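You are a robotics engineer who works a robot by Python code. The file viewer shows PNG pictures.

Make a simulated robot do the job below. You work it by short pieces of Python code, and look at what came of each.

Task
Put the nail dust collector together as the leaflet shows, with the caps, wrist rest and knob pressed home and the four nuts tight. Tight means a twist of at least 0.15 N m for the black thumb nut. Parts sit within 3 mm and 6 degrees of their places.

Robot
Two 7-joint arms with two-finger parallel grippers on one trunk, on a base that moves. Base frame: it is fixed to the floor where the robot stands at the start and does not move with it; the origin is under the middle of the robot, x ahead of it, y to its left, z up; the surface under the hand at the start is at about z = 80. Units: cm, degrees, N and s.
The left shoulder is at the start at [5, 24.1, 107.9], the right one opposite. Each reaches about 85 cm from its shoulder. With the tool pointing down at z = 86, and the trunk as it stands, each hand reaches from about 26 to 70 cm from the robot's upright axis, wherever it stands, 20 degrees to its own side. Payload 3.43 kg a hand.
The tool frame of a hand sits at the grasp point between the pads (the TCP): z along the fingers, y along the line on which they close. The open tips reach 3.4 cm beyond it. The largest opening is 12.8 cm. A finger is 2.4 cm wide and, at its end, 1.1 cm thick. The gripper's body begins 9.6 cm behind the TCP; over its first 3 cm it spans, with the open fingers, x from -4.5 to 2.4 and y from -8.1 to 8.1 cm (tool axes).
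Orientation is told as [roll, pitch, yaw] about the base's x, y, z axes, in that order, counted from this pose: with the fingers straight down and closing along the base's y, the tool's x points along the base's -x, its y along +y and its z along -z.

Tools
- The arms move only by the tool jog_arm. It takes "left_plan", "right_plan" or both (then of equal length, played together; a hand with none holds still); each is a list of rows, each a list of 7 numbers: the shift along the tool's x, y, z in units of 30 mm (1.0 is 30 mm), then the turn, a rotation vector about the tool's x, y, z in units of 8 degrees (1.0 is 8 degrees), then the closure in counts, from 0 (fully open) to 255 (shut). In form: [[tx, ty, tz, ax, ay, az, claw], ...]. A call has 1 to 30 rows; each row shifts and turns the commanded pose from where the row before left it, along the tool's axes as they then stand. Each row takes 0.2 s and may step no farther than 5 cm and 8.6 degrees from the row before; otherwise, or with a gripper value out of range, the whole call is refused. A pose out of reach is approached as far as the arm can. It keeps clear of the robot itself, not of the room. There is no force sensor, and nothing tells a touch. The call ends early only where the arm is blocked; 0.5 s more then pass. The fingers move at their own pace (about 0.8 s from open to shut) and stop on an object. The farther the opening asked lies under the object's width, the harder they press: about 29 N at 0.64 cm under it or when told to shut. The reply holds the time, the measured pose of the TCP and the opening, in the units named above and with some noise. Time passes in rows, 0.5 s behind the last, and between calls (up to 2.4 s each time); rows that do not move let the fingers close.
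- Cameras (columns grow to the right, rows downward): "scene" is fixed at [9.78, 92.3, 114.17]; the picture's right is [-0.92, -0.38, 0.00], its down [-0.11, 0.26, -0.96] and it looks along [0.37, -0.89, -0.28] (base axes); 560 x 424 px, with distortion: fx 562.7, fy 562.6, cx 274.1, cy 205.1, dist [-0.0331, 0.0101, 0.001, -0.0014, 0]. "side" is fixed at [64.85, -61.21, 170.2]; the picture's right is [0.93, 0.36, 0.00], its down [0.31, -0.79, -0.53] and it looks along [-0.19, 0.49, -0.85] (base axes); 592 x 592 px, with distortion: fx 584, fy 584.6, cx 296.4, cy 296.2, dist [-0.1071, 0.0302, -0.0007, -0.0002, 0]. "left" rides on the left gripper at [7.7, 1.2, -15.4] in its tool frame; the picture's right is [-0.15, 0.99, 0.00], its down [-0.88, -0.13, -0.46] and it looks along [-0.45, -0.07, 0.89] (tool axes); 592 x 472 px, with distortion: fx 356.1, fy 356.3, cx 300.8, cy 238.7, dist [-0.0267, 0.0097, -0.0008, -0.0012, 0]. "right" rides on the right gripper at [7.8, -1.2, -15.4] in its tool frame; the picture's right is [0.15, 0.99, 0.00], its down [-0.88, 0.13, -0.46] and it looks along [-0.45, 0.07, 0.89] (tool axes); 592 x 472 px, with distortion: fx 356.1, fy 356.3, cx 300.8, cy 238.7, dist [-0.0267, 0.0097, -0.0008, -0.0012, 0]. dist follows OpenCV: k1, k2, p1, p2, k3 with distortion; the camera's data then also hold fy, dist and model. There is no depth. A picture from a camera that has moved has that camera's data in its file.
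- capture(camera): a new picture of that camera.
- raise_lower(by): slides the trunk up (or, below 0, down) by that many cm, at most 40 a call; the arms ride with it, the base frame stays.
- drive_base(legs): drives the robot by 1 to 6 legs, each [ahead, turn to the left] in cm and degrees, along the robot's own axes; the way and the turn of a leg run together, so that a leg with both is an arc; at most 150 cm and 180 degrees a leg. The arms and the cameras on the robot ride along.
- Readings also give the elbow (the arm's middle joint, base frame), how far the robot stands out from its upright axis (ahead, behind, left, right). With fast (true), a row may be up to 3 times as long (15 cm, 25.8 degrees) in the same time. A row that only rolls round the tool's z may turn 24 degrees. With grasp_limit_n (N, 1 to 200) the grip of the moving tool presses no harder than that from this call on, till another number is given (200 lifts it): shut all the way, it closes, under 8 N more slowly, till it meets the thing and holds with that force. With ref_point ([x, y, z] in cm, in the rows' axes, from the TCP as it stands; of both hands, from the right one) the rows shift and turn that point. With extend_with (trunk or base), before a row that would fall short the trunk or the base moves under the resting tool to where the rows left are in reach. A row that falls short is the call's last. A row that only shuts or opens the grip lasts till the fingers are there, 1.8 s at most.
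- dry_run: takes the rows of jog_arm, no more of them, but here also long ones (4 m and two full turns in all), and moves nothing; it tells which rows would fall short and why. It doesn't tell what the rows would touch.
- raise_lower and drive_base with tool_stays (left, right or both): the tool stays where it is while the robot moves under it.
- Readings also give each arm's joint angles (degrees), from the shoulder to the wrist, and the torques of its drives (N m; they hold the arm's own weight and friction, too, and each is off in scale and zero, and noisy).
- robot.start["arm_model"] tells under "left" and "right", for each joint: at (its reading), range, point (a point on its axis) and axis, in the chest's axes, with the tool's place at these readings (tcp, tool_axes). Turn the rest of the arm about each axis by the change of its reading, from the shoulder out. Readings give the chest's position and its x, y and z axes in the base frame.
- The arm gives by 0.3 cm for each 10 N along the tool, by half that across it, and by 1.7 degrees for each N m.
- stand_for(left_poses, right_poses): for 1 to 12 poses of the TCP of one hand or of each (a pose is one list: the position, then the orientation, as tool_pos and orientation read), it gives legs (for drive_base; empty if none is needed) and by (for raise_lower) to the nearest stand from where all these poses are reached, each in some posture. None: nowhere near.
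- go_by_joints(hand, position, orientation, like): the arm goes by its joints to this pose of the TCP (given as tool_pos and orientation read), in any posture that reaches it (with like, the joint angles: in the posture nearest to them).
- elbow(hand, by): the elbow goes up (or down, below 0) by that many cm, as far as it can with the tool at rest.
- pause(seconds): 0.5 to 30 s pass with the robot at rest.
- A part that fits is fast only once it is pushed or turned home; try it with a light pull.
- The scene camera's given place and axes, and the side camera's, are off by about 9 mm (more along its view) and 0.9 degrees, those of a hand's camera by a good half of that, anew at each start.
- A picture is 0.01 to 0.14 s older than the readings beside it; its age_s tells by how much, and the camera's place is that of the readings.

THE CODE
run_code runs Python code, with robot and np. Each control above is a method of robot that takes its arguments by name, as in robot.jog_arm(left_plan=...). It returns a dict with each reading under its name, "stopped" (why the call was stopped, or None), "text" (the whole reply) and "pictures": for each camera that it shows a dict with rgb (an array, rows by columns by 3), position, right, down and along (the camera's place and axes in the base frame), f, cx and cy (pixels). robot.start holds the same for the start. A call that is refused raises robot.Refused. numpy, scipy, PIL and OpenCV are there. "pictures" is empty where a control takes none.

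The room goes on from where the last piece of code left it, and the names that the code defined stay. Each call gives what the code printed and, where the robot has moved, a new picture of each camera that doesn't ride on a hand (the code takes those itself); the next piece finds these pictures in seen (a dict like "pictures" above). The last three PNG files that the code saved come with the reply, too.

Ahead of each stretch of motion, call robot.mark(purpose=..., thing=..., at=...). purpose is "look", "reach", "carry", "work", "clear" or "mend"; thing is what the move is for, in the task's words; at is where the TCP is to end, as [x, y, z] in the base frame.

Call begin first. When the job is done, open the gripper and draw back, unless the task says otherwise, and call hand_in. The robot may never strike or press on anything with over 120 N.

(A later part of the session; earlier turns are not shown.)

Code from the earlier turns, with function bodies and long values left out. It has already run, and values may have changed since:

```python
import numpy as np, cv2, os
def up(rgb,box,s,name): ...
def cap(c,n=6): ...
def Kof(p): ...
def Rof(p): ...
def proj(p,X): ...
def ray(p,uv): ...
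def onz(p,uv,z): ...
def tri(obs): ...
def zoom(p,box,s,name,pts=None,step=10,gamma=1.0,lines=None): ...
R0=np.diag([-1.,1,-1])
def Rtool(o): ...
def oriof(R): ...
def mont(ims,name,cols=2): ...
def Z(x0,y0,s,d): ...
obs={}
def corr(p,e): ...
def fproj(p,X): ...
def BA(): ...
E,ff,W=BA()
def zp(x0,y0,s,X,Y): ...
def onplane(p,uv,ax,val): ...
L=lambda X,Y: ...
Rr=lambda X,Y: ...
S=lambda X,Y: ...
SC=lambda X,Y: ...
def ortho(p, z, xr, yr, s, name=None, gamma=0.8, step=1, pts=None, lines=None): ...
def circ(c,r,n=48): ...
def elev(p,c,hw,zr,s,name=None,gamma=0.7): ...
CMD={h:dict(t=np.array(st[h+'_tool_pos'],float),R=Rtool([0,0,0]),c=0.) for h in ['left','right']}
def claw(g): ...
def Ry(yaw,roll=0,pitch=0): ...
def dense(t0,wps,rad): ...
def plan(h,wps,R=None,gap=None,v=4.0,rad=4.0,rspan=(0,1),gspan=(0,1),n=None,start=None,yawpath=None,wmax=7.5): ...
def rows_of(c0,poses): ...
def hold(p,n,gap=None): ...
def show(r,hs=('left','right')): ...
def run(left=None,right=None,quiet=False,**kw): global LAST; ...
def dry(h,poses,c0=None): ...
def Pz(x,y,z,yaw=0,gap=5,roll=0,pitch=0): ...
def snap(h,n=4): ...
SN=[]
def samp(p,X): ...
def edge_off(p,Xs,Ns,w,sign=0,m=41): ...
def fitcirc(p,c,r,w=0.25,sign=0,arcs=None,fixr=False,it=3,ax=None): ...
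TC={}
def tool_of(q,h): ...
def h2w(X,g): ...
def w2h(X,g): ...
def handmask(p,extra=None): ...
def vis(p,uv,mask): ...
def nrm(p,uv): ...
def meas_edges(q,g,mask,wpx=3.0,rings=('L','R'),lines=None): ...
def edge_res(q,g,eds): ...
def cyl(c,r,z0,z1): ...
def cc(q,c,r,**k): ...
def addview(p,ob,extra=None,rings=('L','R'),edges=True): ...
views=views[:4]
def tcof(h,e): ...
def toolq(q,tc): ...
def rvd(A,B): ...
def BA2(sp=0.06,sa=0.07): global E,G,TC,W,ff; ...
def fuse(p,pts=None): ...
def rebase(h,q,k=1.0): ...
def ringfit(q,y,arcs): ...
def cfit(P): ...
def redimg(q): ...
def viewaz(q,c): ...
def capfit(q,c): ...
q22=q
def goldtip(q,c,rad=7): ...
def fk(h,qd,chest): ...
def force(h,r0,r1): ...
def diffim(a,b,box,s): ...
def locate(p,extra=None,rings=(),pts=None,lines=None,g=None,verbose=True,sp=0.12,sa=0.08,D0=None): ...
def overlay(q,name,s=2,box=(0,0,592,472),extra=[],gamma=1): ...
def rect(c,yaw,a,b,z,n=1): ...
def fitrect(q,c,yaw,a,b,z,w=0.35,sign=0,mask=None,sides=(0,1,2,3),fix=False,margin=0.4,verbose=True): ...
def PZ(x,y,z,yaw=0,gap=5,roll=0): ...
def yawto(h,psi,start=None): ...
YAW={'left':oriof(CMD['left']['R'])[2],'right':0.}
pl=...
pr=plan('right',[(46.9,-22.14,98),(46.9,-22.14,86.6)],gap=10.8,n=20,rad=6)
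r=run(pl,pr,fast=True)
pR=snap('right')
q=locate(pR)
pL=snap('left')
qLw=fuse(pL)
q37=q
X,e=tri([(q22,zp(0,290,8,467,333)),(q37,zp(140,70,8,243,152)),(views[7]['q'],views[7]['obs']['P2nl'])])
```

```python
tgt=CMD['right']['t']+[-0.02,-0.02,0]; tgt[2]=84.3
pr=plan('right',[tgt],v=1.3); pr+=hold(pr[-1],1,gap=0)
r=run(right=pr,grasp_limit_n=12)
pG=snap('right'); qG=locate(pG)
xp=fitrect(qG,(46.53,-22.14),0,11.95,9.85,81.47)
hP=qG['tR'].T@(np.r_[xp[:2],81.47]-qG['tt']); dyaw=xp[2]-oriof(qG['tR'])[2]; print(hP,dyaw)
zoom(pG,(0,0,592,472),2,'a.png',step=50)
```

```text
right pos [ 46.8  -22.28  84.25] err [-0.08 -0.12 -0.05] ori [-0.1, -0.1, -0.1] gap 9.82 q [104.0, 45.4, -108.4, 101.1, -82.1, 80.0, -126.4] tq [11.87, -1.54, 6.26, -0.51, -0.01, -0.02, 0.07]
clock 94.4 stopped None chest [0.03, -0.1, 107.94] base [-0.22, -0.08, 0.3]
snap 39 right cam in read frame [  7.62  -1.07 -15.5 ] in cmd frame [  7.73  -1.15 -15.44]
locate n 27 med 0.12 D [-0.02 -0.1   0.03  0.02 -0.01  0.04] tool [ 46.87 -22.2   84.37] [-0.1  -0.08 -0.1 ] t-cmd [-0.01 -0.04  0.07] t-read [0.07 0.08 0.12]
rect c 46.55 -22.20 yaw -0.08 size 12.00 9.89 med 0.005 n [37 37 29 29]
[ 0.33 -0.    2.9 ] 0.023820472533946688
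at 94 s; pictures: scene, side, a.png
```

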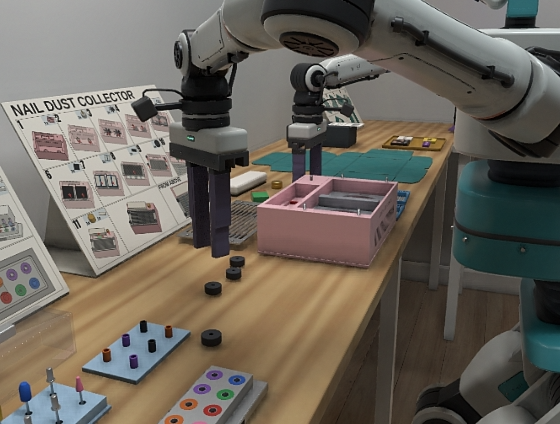

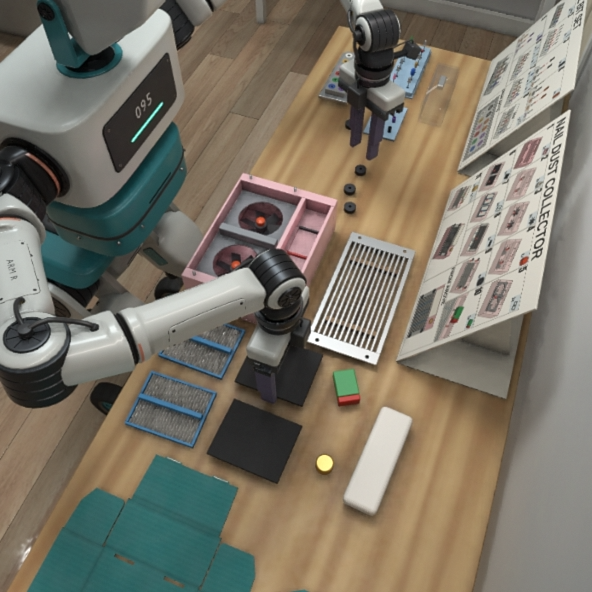

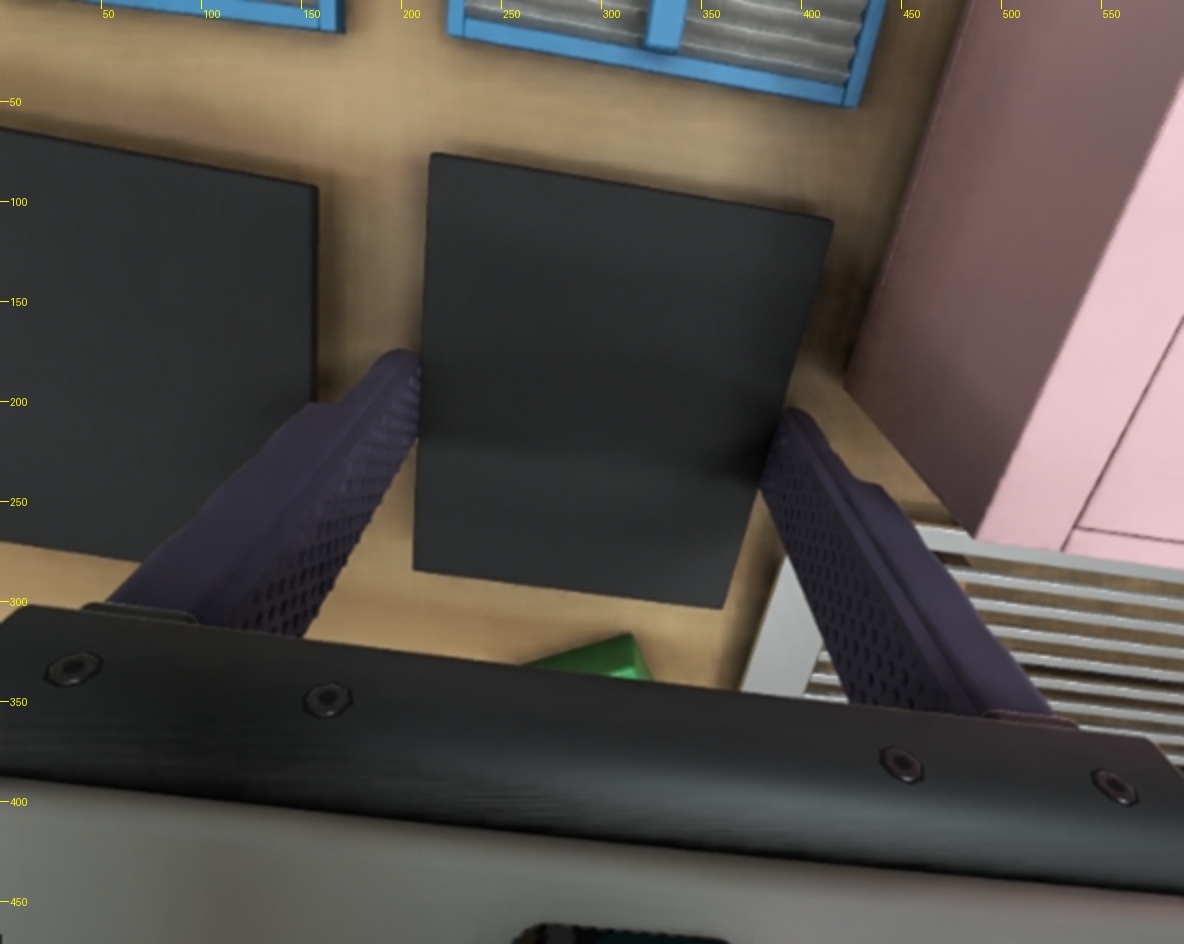

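```python
robot.mark(purpose='carry',thing='first black pad',at=[32.95,3.1,91.6])
Rp=Ry(-dyaw,roll=4)
e=np.array([32.61,3.34,0])-Rp@hP
c=CMD['right']['t']
pr=plan('right',[(c[0],c[1]-0.2,96.5),(e[0],e[1],96.5),(e[0],e[1],92.4)],R=Rp,v=3.5,rad=[2.5,2.5],rspan=(0.3,0.85))
print(dry('right',pr))
r=run(right=pr); r0=r
pR=snap('right')
def boxm(h,a,b,t=0.5): return np.array([[x,y,z] for x in(-a/2,a/2) for y in(-b/2,b/2) for z in(0,t)])+h
q=locate(pR,extra=boxm(hP,12,9.9))
def intool(q,h='right'):
    """the same picture with the camera placed in a frame whose z is up along the tool's -z (x=-tool x)"""
    Rct,c_=TC[h]; o=dict(q); o['position']=R0@c_; o['right'],o['down'],o['along']=Rct@R0; return o
xp=fitrect(intool(q),(-hP[0],hP[1]),dyaw,11.95,9.85,-hP[2],w=0.25)
cp=q['tt']+q['tR']@np.array([-xp[0],xp[1],hP[2]]); print('pad centre',cp,'yaw',xp[2]+oriof(q['tR'])[2])
overlay(q,'a.png')
```

```text
every row is in reach
right pos [32.89  3.05 92.51] err [-0.05 -0.09  0.11] ori [4.0, 0.1, 0.1] gap 9.84 q [115.7, 11.3, -98.7, 108.9, -67.1, 75.3, -86.5] tq [10.3, 1.94, 5.87, -1.82, 0.02, -0.08, 0.02]
clock 98.2 stopped None chest [-0.02, -0.07, 107.89] base [-0.22, -0.08, 0.3]
snap 40 right cam in read frame [  7.77  -1.14 -15.27] in cmd frame [  7.79  -1.24 -15.4 ]
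locate n 148 med 0.13 D [-0.02  0.06 -0.06 -0.01 -0.05  0.  ] tool [32.92  3.04 92.56] [3.91 0.11 0.  ] t-cmd [-0.02 -0.11  0.16] t-read [ 0.03 -0.01  0.05]
rect c -0.46 -0.01 yaw 0.03 size 12.26 9.89 med 0.007 n [37 37 30 32]
pad centre [32.45  3.22 89.66] yaw 0.03473487377357551
at 98 s; pictures: scene, side, a.png
```

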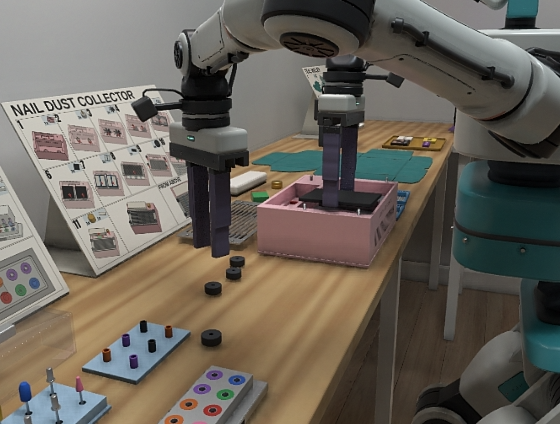

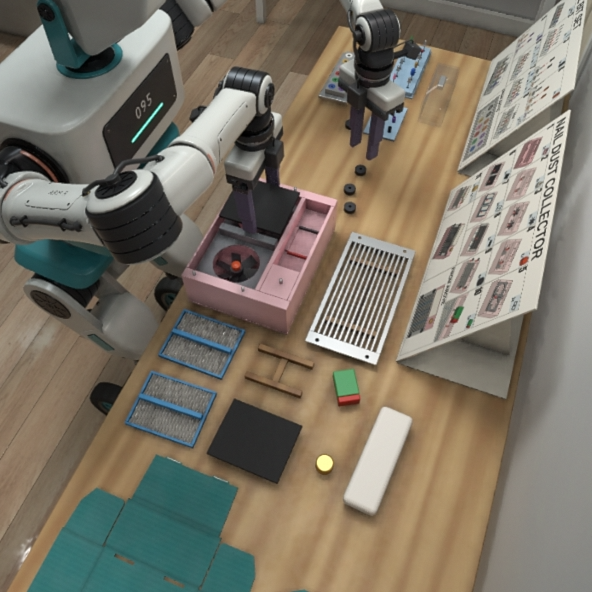

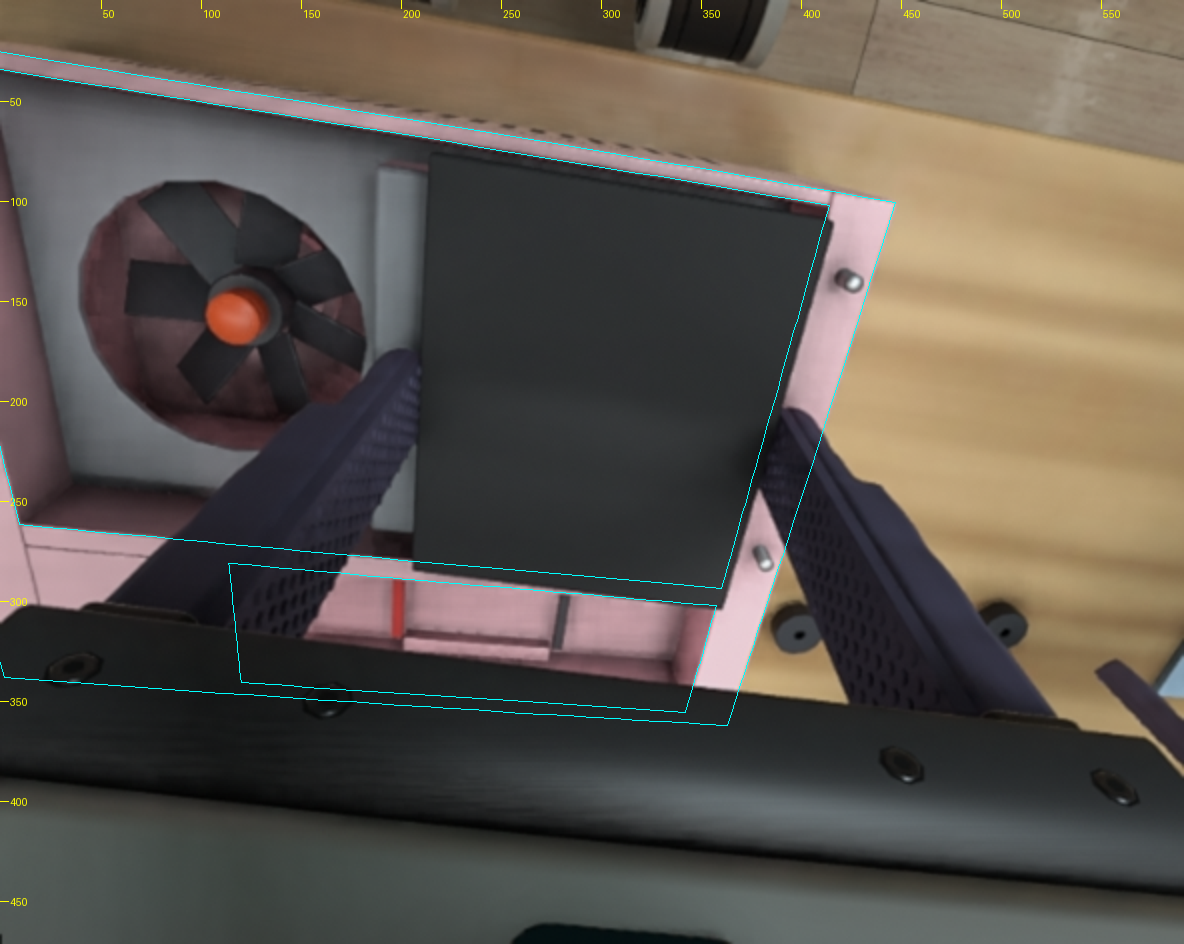

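```python
print('rib right edge',onplane(q,zp(0,0,2,378,200),2,87.65),onplane(q,zp(0,0,2,374,520),2,87.65))
c=CMD['right']['t']+[0.02,0.1,-0.92]
r=run(right=plan('right',[c],n=4)); print('F',force('right',r0,r))
pR=snap('right'); q=locate(pR,extra=boxm(hP,12,9.9))
cp=q['tt']+q['tR']@(hP+[0,0,0.45]); print('pad bottom centre',cp)
zoom(pR,(150,50,470,330),3.6,'a.png',gamma=0.6,step=20)
```

```text
rib right edge [28.11 -3.2  87.65] [37.91 -3.18 87.65]
right pos [32.89  3.07 91.83] err [-0.07 -0.17  0.35] ori [3.4, 0.0, 0.0] gap 9.84 q [115.2, 10.7, -99.3, 108.8, -67.8, 75.1, -86.2] tq [8.77, 0.64, 3.72, -1.77, -0.04, -0.25, 0.08]
clock 99.2 stopped None chest [-0.05, -0.07, 107.9] base [-0.22, -0.08, 0.3]
F [-0.5  -1.18  7.13]
snap 41 right cam in read frame [  7.74  -0.95 -15.32] in cmd frame [  7.81  -0.94 -15.69]
locate n 164 med 0.17 D [-0.12  0.05 -0.05  0.01  0.06  0.06] tool [32.95  3.16 91.92] [ 3.37  0.04 -0.06] t-cmd [-0.01 -0.08  0.44] t-read [0.06 0.09 0.09]
pad bottom centre [32.62  3.35 88.57]
at 99 s; pictures: scene, side, a.png
```

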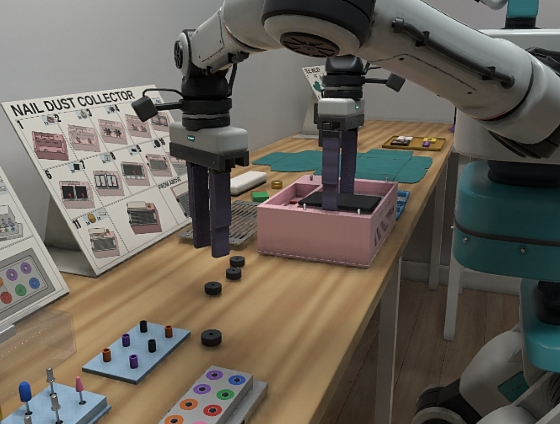

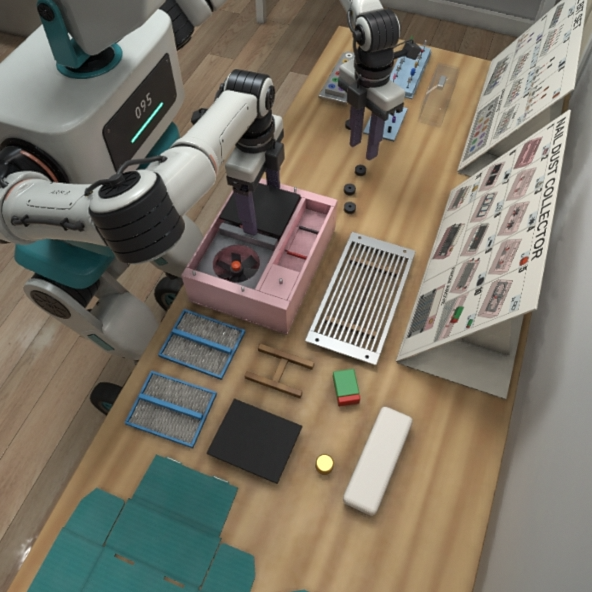

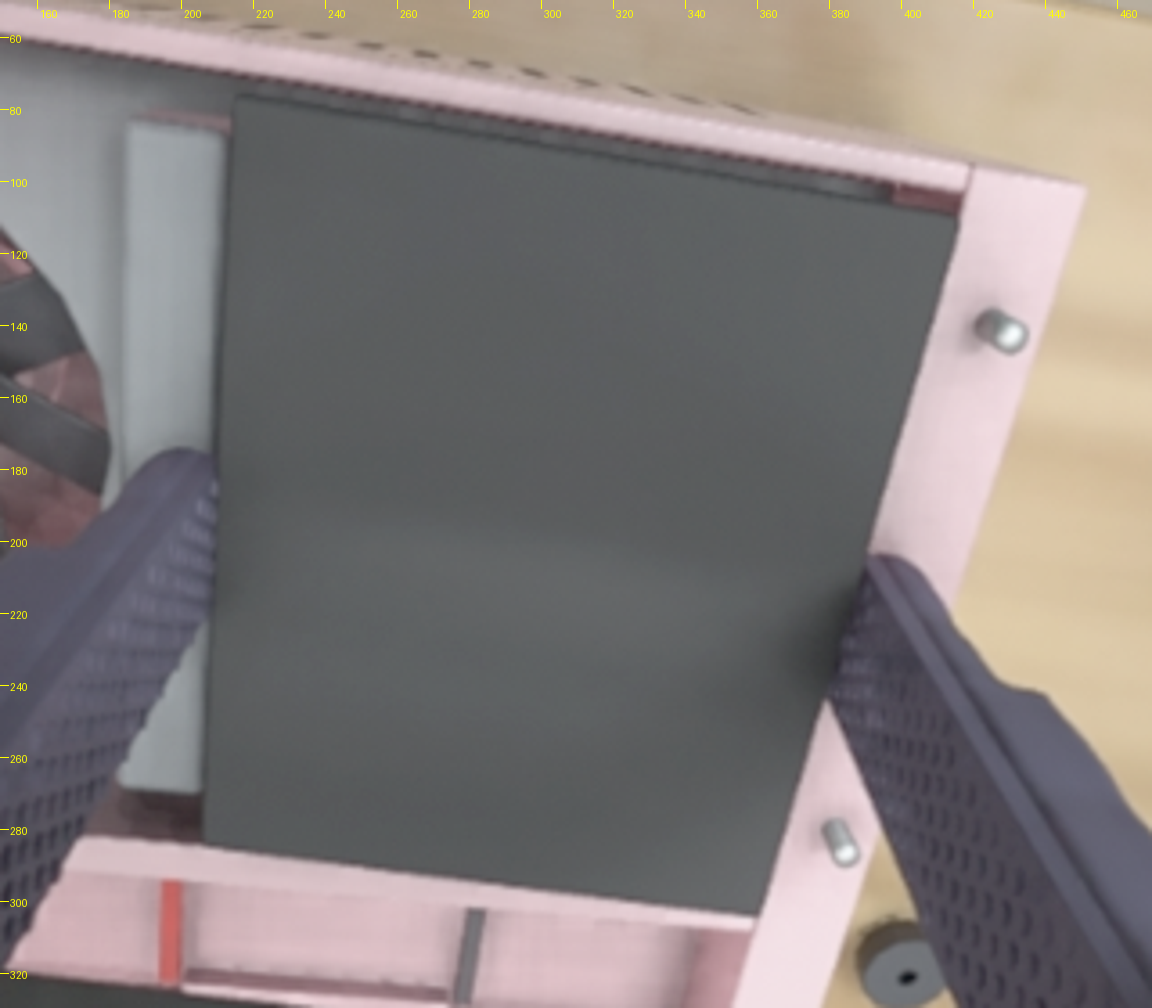

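```python
c=CMD['right']['t']+[0,0,0.3]
pr=plan('right',[c],n=1); pr+=hold(pr[-1],1); pr+=hold(pr[-1],1,gap=10.9)
r=run(right=pr)
pR=snap('right'); q=locate(pR)
zoom(pR,(150,50,470,330),3.6,'a.png',gamma=0.6,step=20)
sc=corr(cap('scene'),E['scene']); sd=corr(cap('side'),E['side'])
zoom(sc,(290,160,410,230),9,'b.png',gamma=0.7)
```

```text
right pos [32.77  3.   91.96] err [-0.19 -0.24  0.18] ori [3.7, 0.1, 0.0] gap 10.92 q [115.2, 10.9, -99.1, 109.0, -67.8, 75.0, -86.2] tq [10.45, 1.63, 5.47, -2.08, 0.05, -0.04, 0.03]
clock 100.3 stopped None chest [-0.02, -0.07, 107.88] base [-0.22, -0.08, 0.3]
snap 42 right cam in read frame [  7.59  -1.07 -15.41] in cmd frame [  7.75  -1.22 -15.62]
locate n 228 med 0.18 D [ 0.   -0.05  0.03 -0.06 -0.03  0.04] tool [32.93  3.1  92.02] [ 3.68  0.08 -0.01] t-cmd [-0.03 -0.14  0.24] t-read [0.16 0.1  0.06]
at 100 s; pictures: scene, side, a.png, b.png
```

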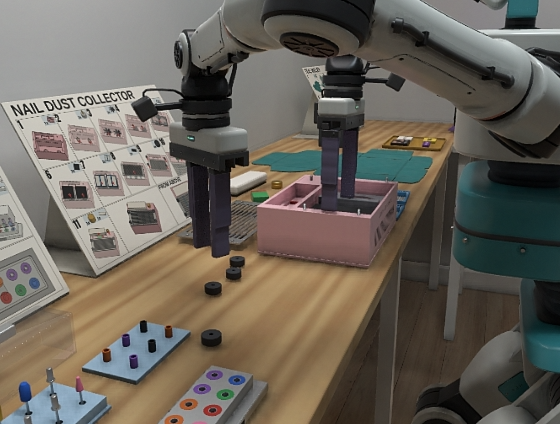

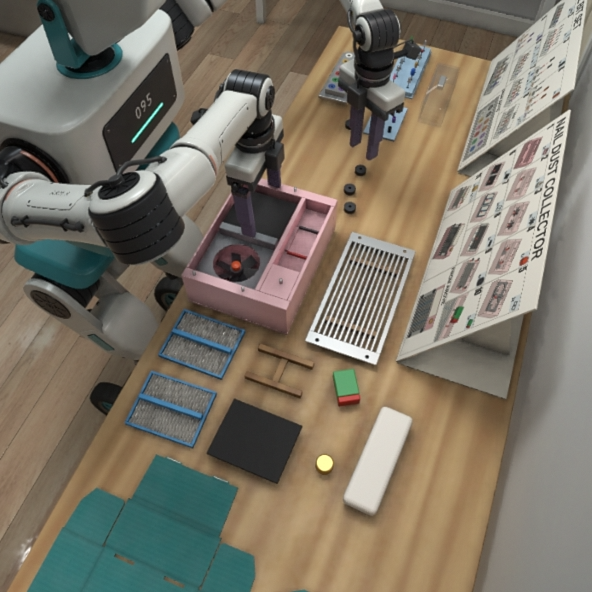

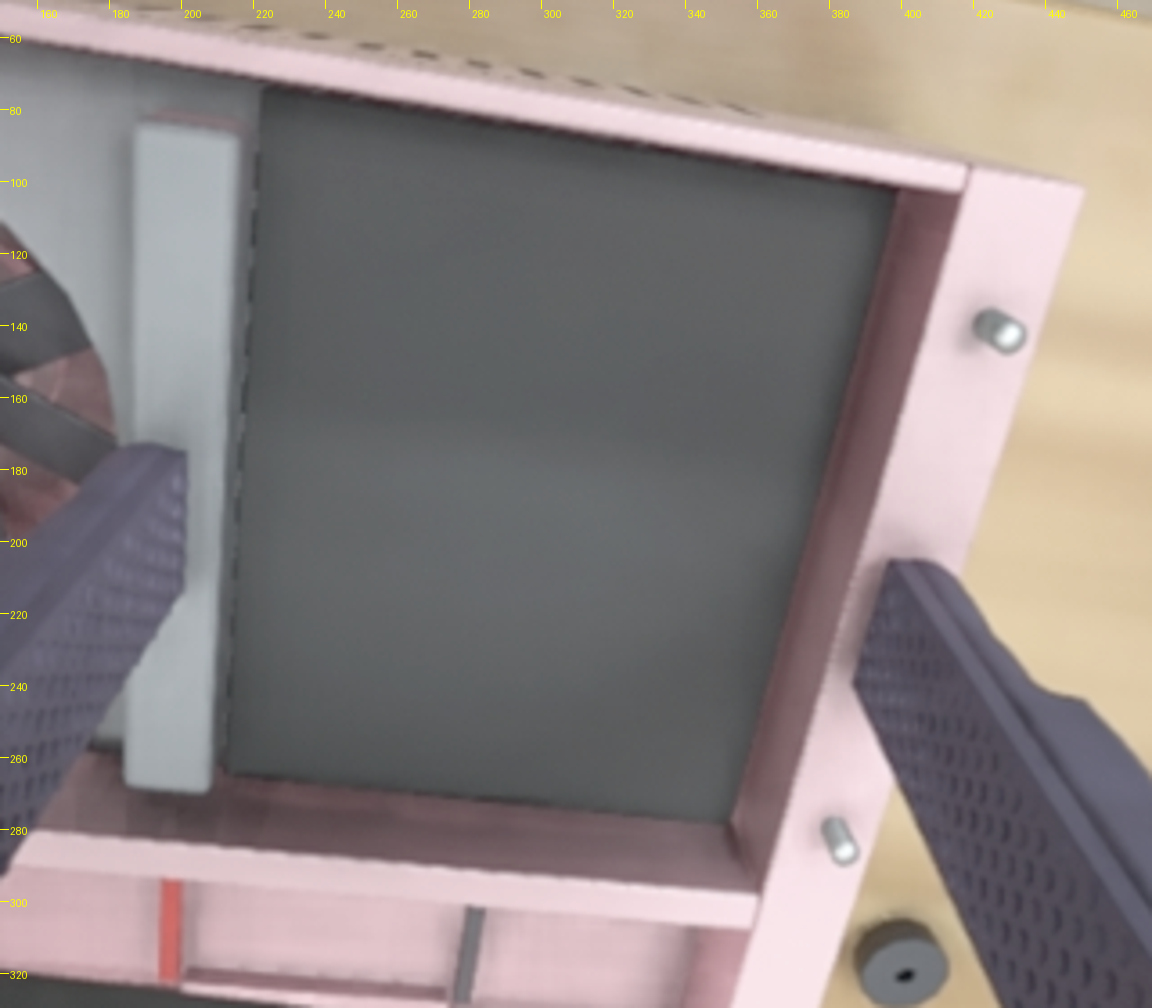

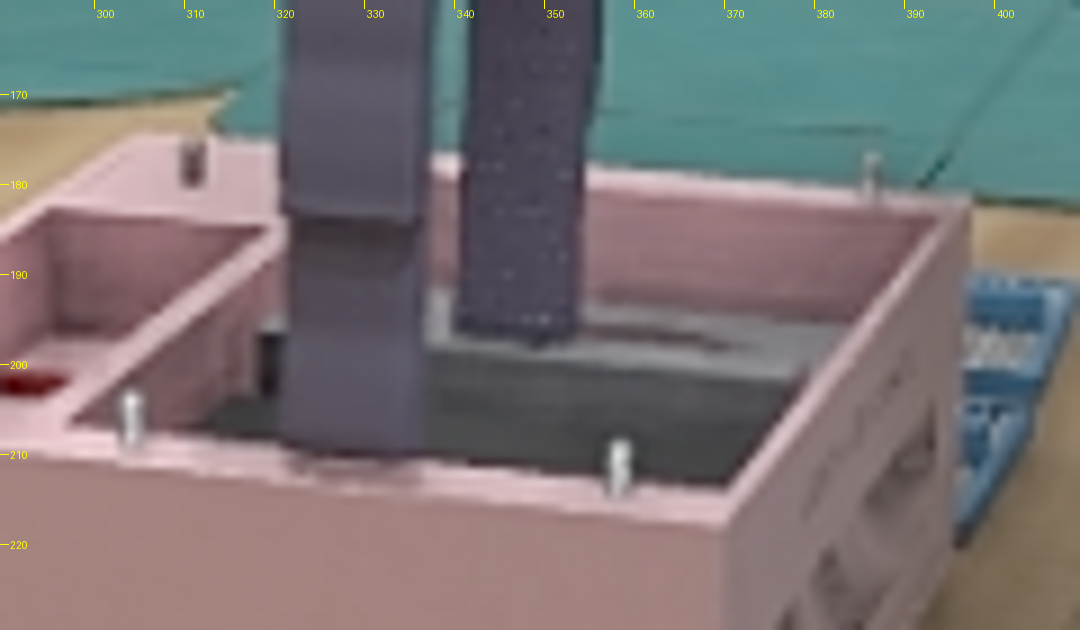

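```python
print('rib top',onplane(sc,zp(290,160,9,650,372),1,-1.7),onplane(sc,zp(290,160,9,260,333),1,-1.7))
print('rib corners',tri([(q,zp(150,50,3.6,209,794)),(sc,zp(290,160,9,258,333))]))
for z in(86.3,86.6): fitrect(q,(32.6,3.4),0,11.95,9.85,z,sides=(1,2,3),fix=True,w=0.3)
robot.mark(purpose='reach',thing='second black pad',at=[47.6,-34.95,84.3])
c=CMD['right']['t']
pr=plan('right',[(c[0],c[1],97),(47.6,-34.95,97),(47.6,-34.95,86.3)],R=Ry(-1.55),v=4.2,rad=[3,6],rspan=(0.1,0.8))
r=run(right=pr)
pR=snap('right'); q=fuse(pR)
xp=fitrect(q,(47.6,-34.95),-1.55,11.95,9.85,81.47)
zoom(pR,(0,0,592,472),2,'a.png',step=50)
```

```text
rib top [30.01 -1.7  87.64] [38.03 -1.7  87.69]
rib corners (array([38.12, -1.69, 87.72]), [array([ 0. , -0.9]), array([-0.3, -0.2])])
rect c 32.75 3.39 yaw -0.19 size 11.95 9.85 med 0.017 n [ 0 37 44 45]
rect c 32.56 3.29 yaw -0.20 size 11.95 9.85 med 0.013 n [ 0 37 45 45]
right pos [ 47.51 -35.24  86.23] err [-0.09 -0.29 -0.07] ori [0.1, 0.1, -1.5] gap 10.92 q [106.2, 60.2, -108.2, 95.4, -82.2, 85.3, -145.1] tq [10.51, -2.93, 6.6, -1.05, -0.02, -0.11, 0.03]
clock 104.0 stopped None chest [0.04, -0.07, 107.8] base [-0.22, -0.08, 0.3]
snap 43 right cam in read frame [  7.69  -1.12 -15.48] in cmd frame [  7.74  -1.45 -15.42]
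fuse tool [ 47.54 -35.2   86.32] [ 0.1   0.2  -1.47] t-cmd [-0.06 -0.25  0.02]
rect c 47.64 -35.16 yaw -1.65 size 12.03 9.88 med 0.005 n [37 37 45 45]
at 104 s; pictures: scene, side, a.png
```

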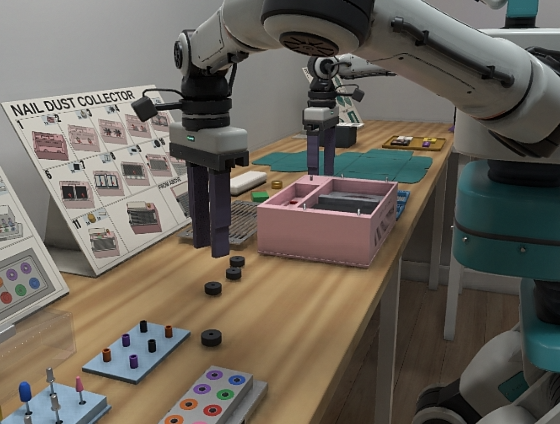

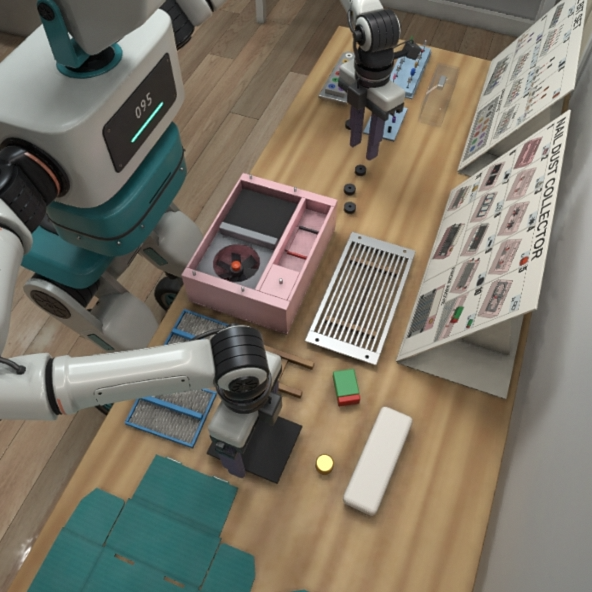

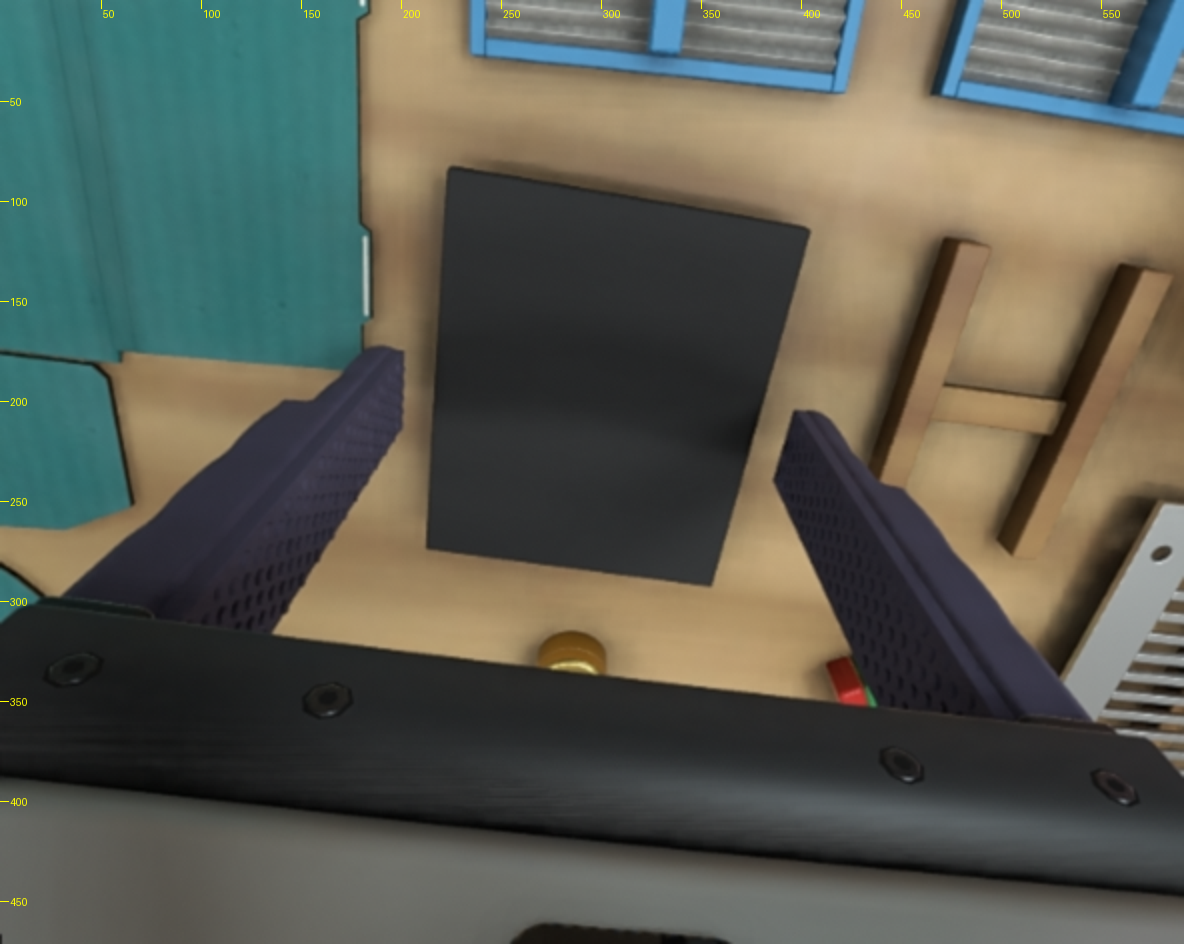

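```python
q43=q; q42=locate(SN[42],verbose=False)
def tips(q,gap,z=3.4): 
    return [q['tt']+q['tR']@np.array([sx*1.15,sy*(gap/2+o),z]) for sy in(-1,1) for o in(0,1.1) for sx in(-1,1)]
im1=zoom(sc,(310,180,370,220),18,None,gamma=0.6,pts=fproj(sc,np.array(tips(q42,10.92))),step=5)
T=np.array(tips(q42,10.92)); print(T)
sdn=corr(cap('side'),E['side'])
im2=zoom(sdn,(210,445,270,485),18,None,gamma=0.6,pts=fproj(sdn,np.array(tips(q43,10.92))),step=5)
mont([im1,im2],'a.png',1)
```

```text
[[34.08 -2.13 88.27]
 [31.78 -2.13 88.27]
 [34.08 -3.22 88.2 ]
 [31.78 -3.22 88.2 ]
 [34.08  8.77 88.97]
 [31.78  8.77 88.98]
 [34.08  9.87 89.04]
 [31.78  9.87 89.05]]
at 104 s; pictures: a.png
```

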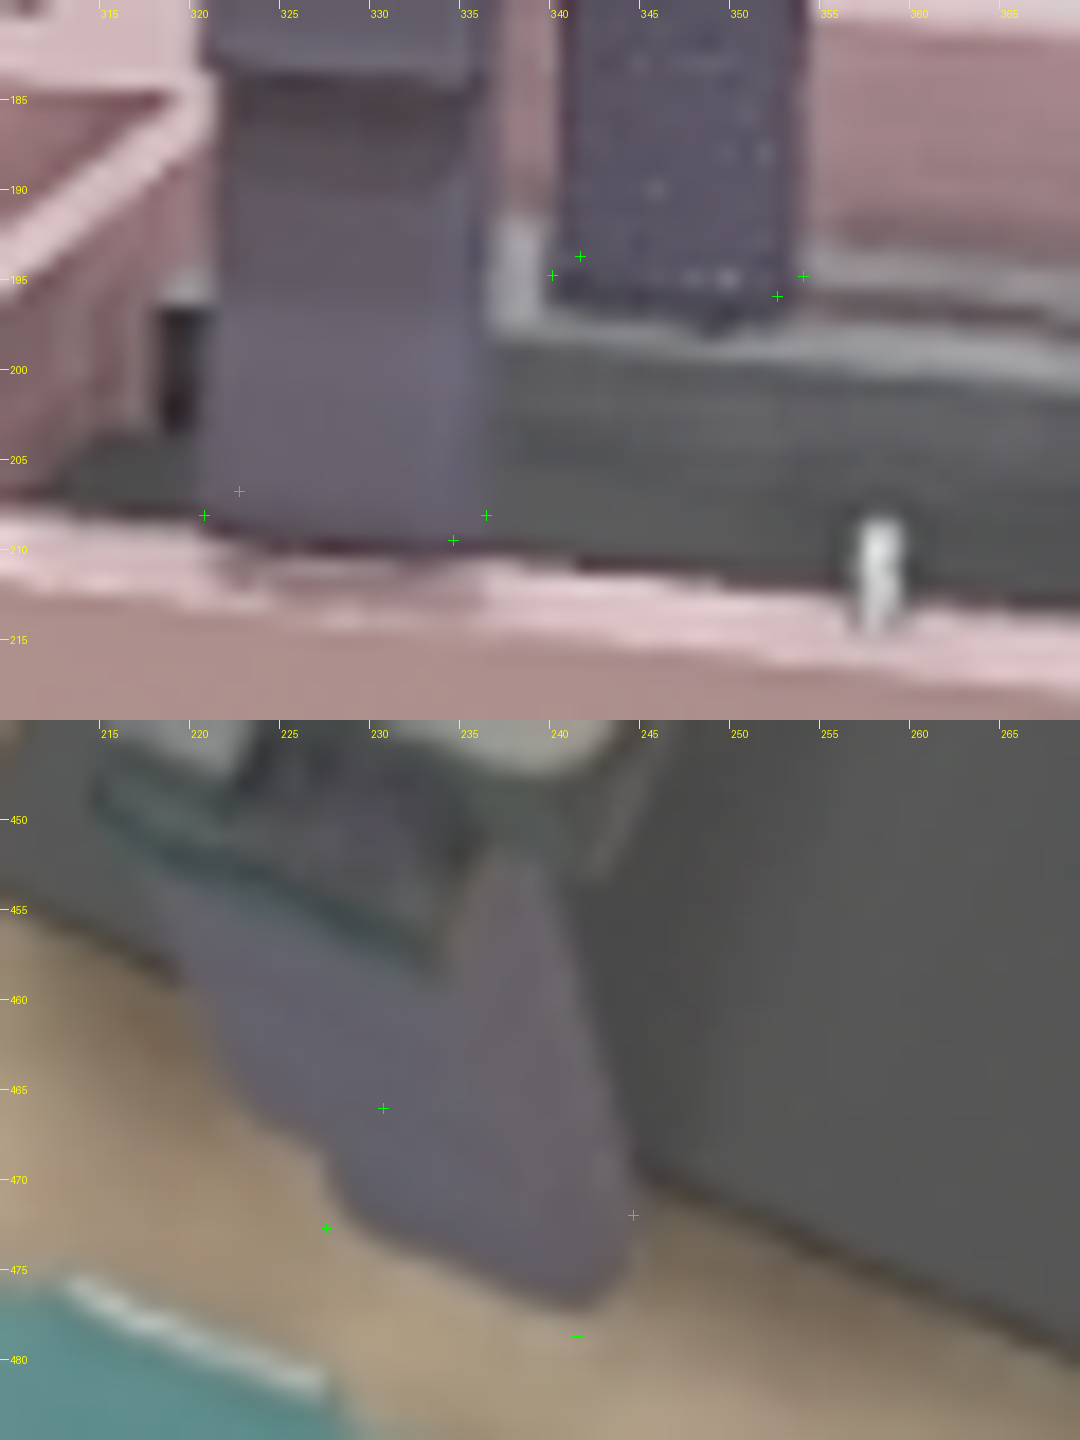

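```python
tgt=CMD['right']['t']+[0.08,0.04,0]; tgt[2]=84.53
pr=plan('right',[tgt],v=1.3,R=Ry(-1.7)); pr+=hold(pr[-1],1,gap=0)
r=run(right=pr)
pG=snap('right'); qG=fuse(pG)
xp=fitrect(intool(qG),(0,0),0,12,9.88,81.47-qG['tt'][2])
hP=np.array([-xp[0],xp[1],qG['tt'][2]-81.47]); dyaw=xp[2]; print(hP,dyaw)
robot.mark(purpose='carry',thing='second black pad',at=[32.6,-8.1,92.1])
Rp=Ry(-dyaw,roll=-4)
e=np.array([32.61,-8.3,0])-Rp@(hP+[0,0,0.3])+[0.03,0.12,0]
c=CMD['right']['t']
pr=plan('right',[(c[0],c[1],96.5),(e[0],e[1],96.5),(e[0],e[1],92.8)],R=Rp,v=3.5,rad=[4,2.5],rspan=(0.3,0.85))
r=run(right=pr); r0=r
pR=snap('right')
q=locate(pR,extra=boxm(hP,12,9.9))
xp2=fitrect(intool(q),xp[:2],dyaw,xp[3],xp[4],-hP[2],w=0.12)
cp=q['tt']+q['tR']@(hP+[0,0,0.45]); print('pad bottom centre',cp,'yaw',dyaw+oriof(q['tR'])[2])
overlay(q,'a.png')
```

```text
right pos [ 47.68 -34.92  84.32] err [ 0.   -0.01 -0.21] ori [0.1, 0.2, -1.9] gap 9.85 q [104.1, 60.0, -108.6, 95.4, -83.4, 83.2, -144.3] tq [11.0, -2.14, 6.31, -0.68, 0.01, -0.03, 0.06]
clock 105.9 stopped None chest [0.04, -0.07, 107.8] base [-0.22, -0.08, 0.3]
snap 44 right cam in read frame [  7.76  -1.15 -15.51] in cmd frame [  7.71  -1.16 -15.32]
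fuse tool [ 47.68 -34.9   84.43] [ 0.14  0.22 -1.91] t-cmd [ 0.    0.01 -0.1 ]
rect c -0.00 -0.01 yaw 0.12 size 11.96 9.81 med 0.005 n [37 37 30 31]
[ 0.   -0.01  2.96] 0.11701140280872936
right pos [32.63 -8.17 92.84] err [-0.01 -0.23  0.04] ori [-4.0, 0.1, -0.2] gap 9.83 q [117.5, 26.3, -100.8, 120.2, -67.5, 83.7, -90.3] tq [9.62, -0.34, 5.58, -2.43, -0.07, 0.15, 0.1]
clock 109.8 stopped None chest [-0.08, -0.04, 107.92] base [-0.22, -0.08, 0.3]
snap 45 right cam in read frame [  7.75  -1.11 -15.4 ] in cmd frame [  7.73  -1.34 -15.43]
locate n 178 med 0.19 D [ 0.09  0.03  0.13  0.05 -0.01  0.13] tool [32.71 -8.02 92.8 ] [-4.01  0.18 -0.3 ] t-cmd [ 0.06 -0.07  0.  ] t-read [ 0.08  0.15 -0.04]
rect c -0.00 -0.01 yaw 0.12 size 11.96 9.81 med 0.005 n [37 37 30 31]
pad bottom centre [32.69 -8.27 89.4 ] yaw -0.18640497944519685
at 110 s; pictures: scene, side, a.png
```

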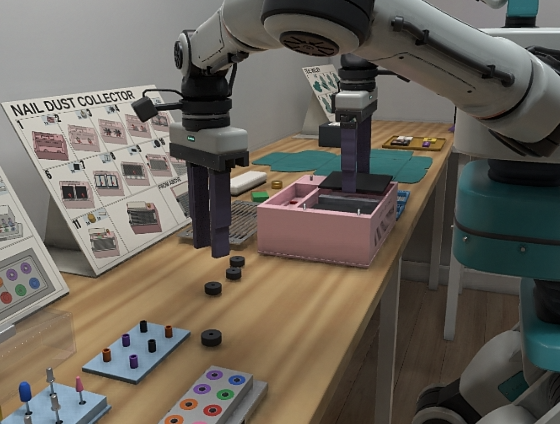

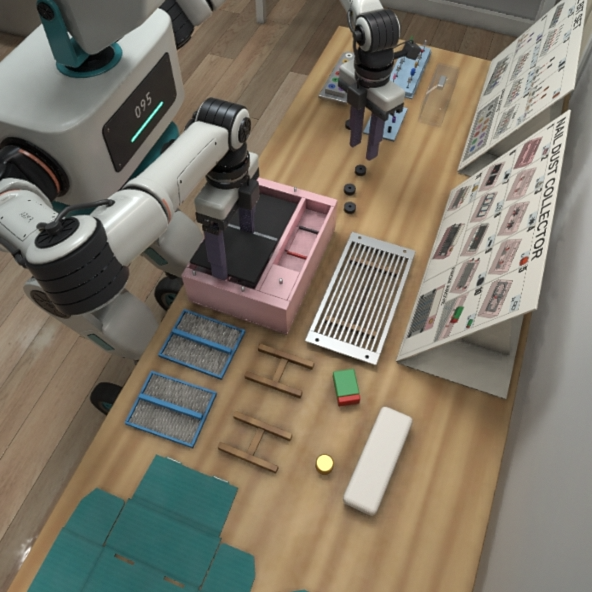

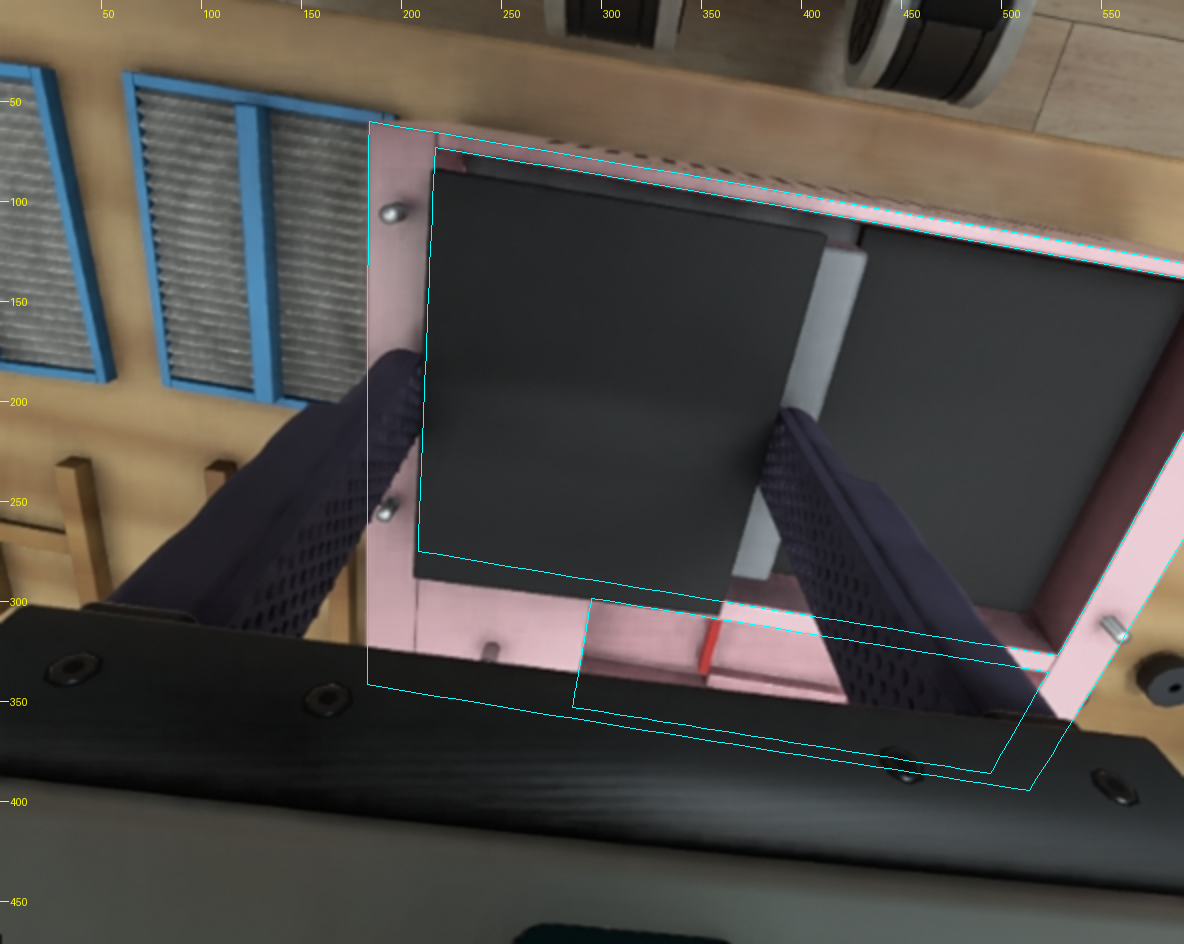

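```python
c=CMD['right']['t']+[-0.07,-0.03,-0.72]
r=run(right=plan('right',[c],n=3,R=Ry(-dyaw+0.18,roll=-4))); print('F',force('right',r0,r))
pR=snap('right'); q=locate(pR,extra=boxm(hP,12,9.9))
cp=q['tt']+q['tR']@(hP+[0,0,0.45]); print('pad bottom centre',cp)
if abs(cp[0]-32.61)<0.12 and abs(cp[1]+8.3)<0.12:
    r=run(right=hold(CMD['right'],1,gap=10.9))
    pR=snap('right'); q=locate(pR)
    fitrect(q,(32.6,-8.3),0,11.95,9.85,86.4,sides=(1,2,3),fix=True,w=0.3)
zoom(pR,(150,50,592,350),2.7,'a.png',gamma=0.6,step=20)
for qq in(views[7]['q'],views[2]['q']):
    for z in(80.45,):
        fitrect(qq,(32.07,-22.1),0,12,9.9,z); fitrect(qq,(32.62,-34.7),2.5,12,9.9,z)
mont([zoom(SN[3],(0,100,160,320),4,None,gamma=0.7),zoom(SN[43],(220,0,592,80),2.5,None,gamma=0.7),zoom(SN[22],(0,100,180,310),4,None,gamma=0.7),zoom(SN[37],(220,0,440,80),4,None,gamma=0.7)],'b.png')
```

```text
right pos [32.74 -8.05 92.08] err [ 0.17 -0.08  0.  ] ori [-3.9, 0.1, 0.2] gap 9.83 q [116.8, 26.3, -101.2, 120.6, -68.5, 83.2, -90.3] tq [9.7, -0.21, 5.0, -1.65, -0.03, -0.02, 0.09]
clock 110.5 stopped None chest [-0.08, -0.04, 107.92] base [-0.22, -0.08, 0.3]
F [ 0.29 -0.41  2.01]
snap 46 right cam in read frame [  7.79  -1.15 -15.36] in cmd frame [  7.59  -1.28 -15.37]
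locate n 175 med 0.16 D [-0.03 -0.01 -0.06  0.01 -0.04  0.03] tool [32.68 -8.05 92.17] [-3.92  0.15  0.17] t-cmd [ 0.1  -0.08  0.09] t-read [-0.06 -0.    0.09]
pad bottom centre [32.67 -8.3  88.77]
right pos [32.58 -8.1  92.11] err [ 0.01 -0.13  0.03] ori [-3.9, 0.1, 0.2] gap 10.95 q [116.8, 26.4, -101.2, 120.8, -68.5, 83.1, -90.2] tq [9.92, 0.19, 5.44, -1.99, 0.05, 0.07, 0.04]
clock 111.3 stopped None chest [-0.09, -0.04, 107.92] base [-0.22, -0.08, 0.3]
snap 47 right cam in read frame [  7.67  -1.19 -15.47] in cmd frame [  7.63  -1.37 -15.5 ]
locate n 236 med 0.19 D [ 0.06 -0.1   0.05  0.14  0.11  0.09] tool [32.59 -8.07 92.17] [-3.96  0.16  0.14] t-cmd [ 0.02 -0.1   0.09] t-read [0.01 0.03 0.06]
rect c 32.71 -8.34 yaw 0.27 size 11.95 9.85 med 0.011 n [ 0 37 45 45]
rect c 32.11 -22.07 yaw 0.03 size 12.01 9.88 med 0.006 n [37 37 45 45]
rect c 32.66 -34.73 yaw 2.55 size 12.01 9.87 med 0.004 n [37 37 45 45]
rect c 31.93 -22.15 yaw 0.01 size 11.64 9.89 med 0.008 n [37 37 44 44]
rect c 32.66 -34.81 yaw 2.42 size 12.02 9.87 med 0.006 n [37 37 45 45]
at 111 s; pictures: scene, side, a.png, b.png
```

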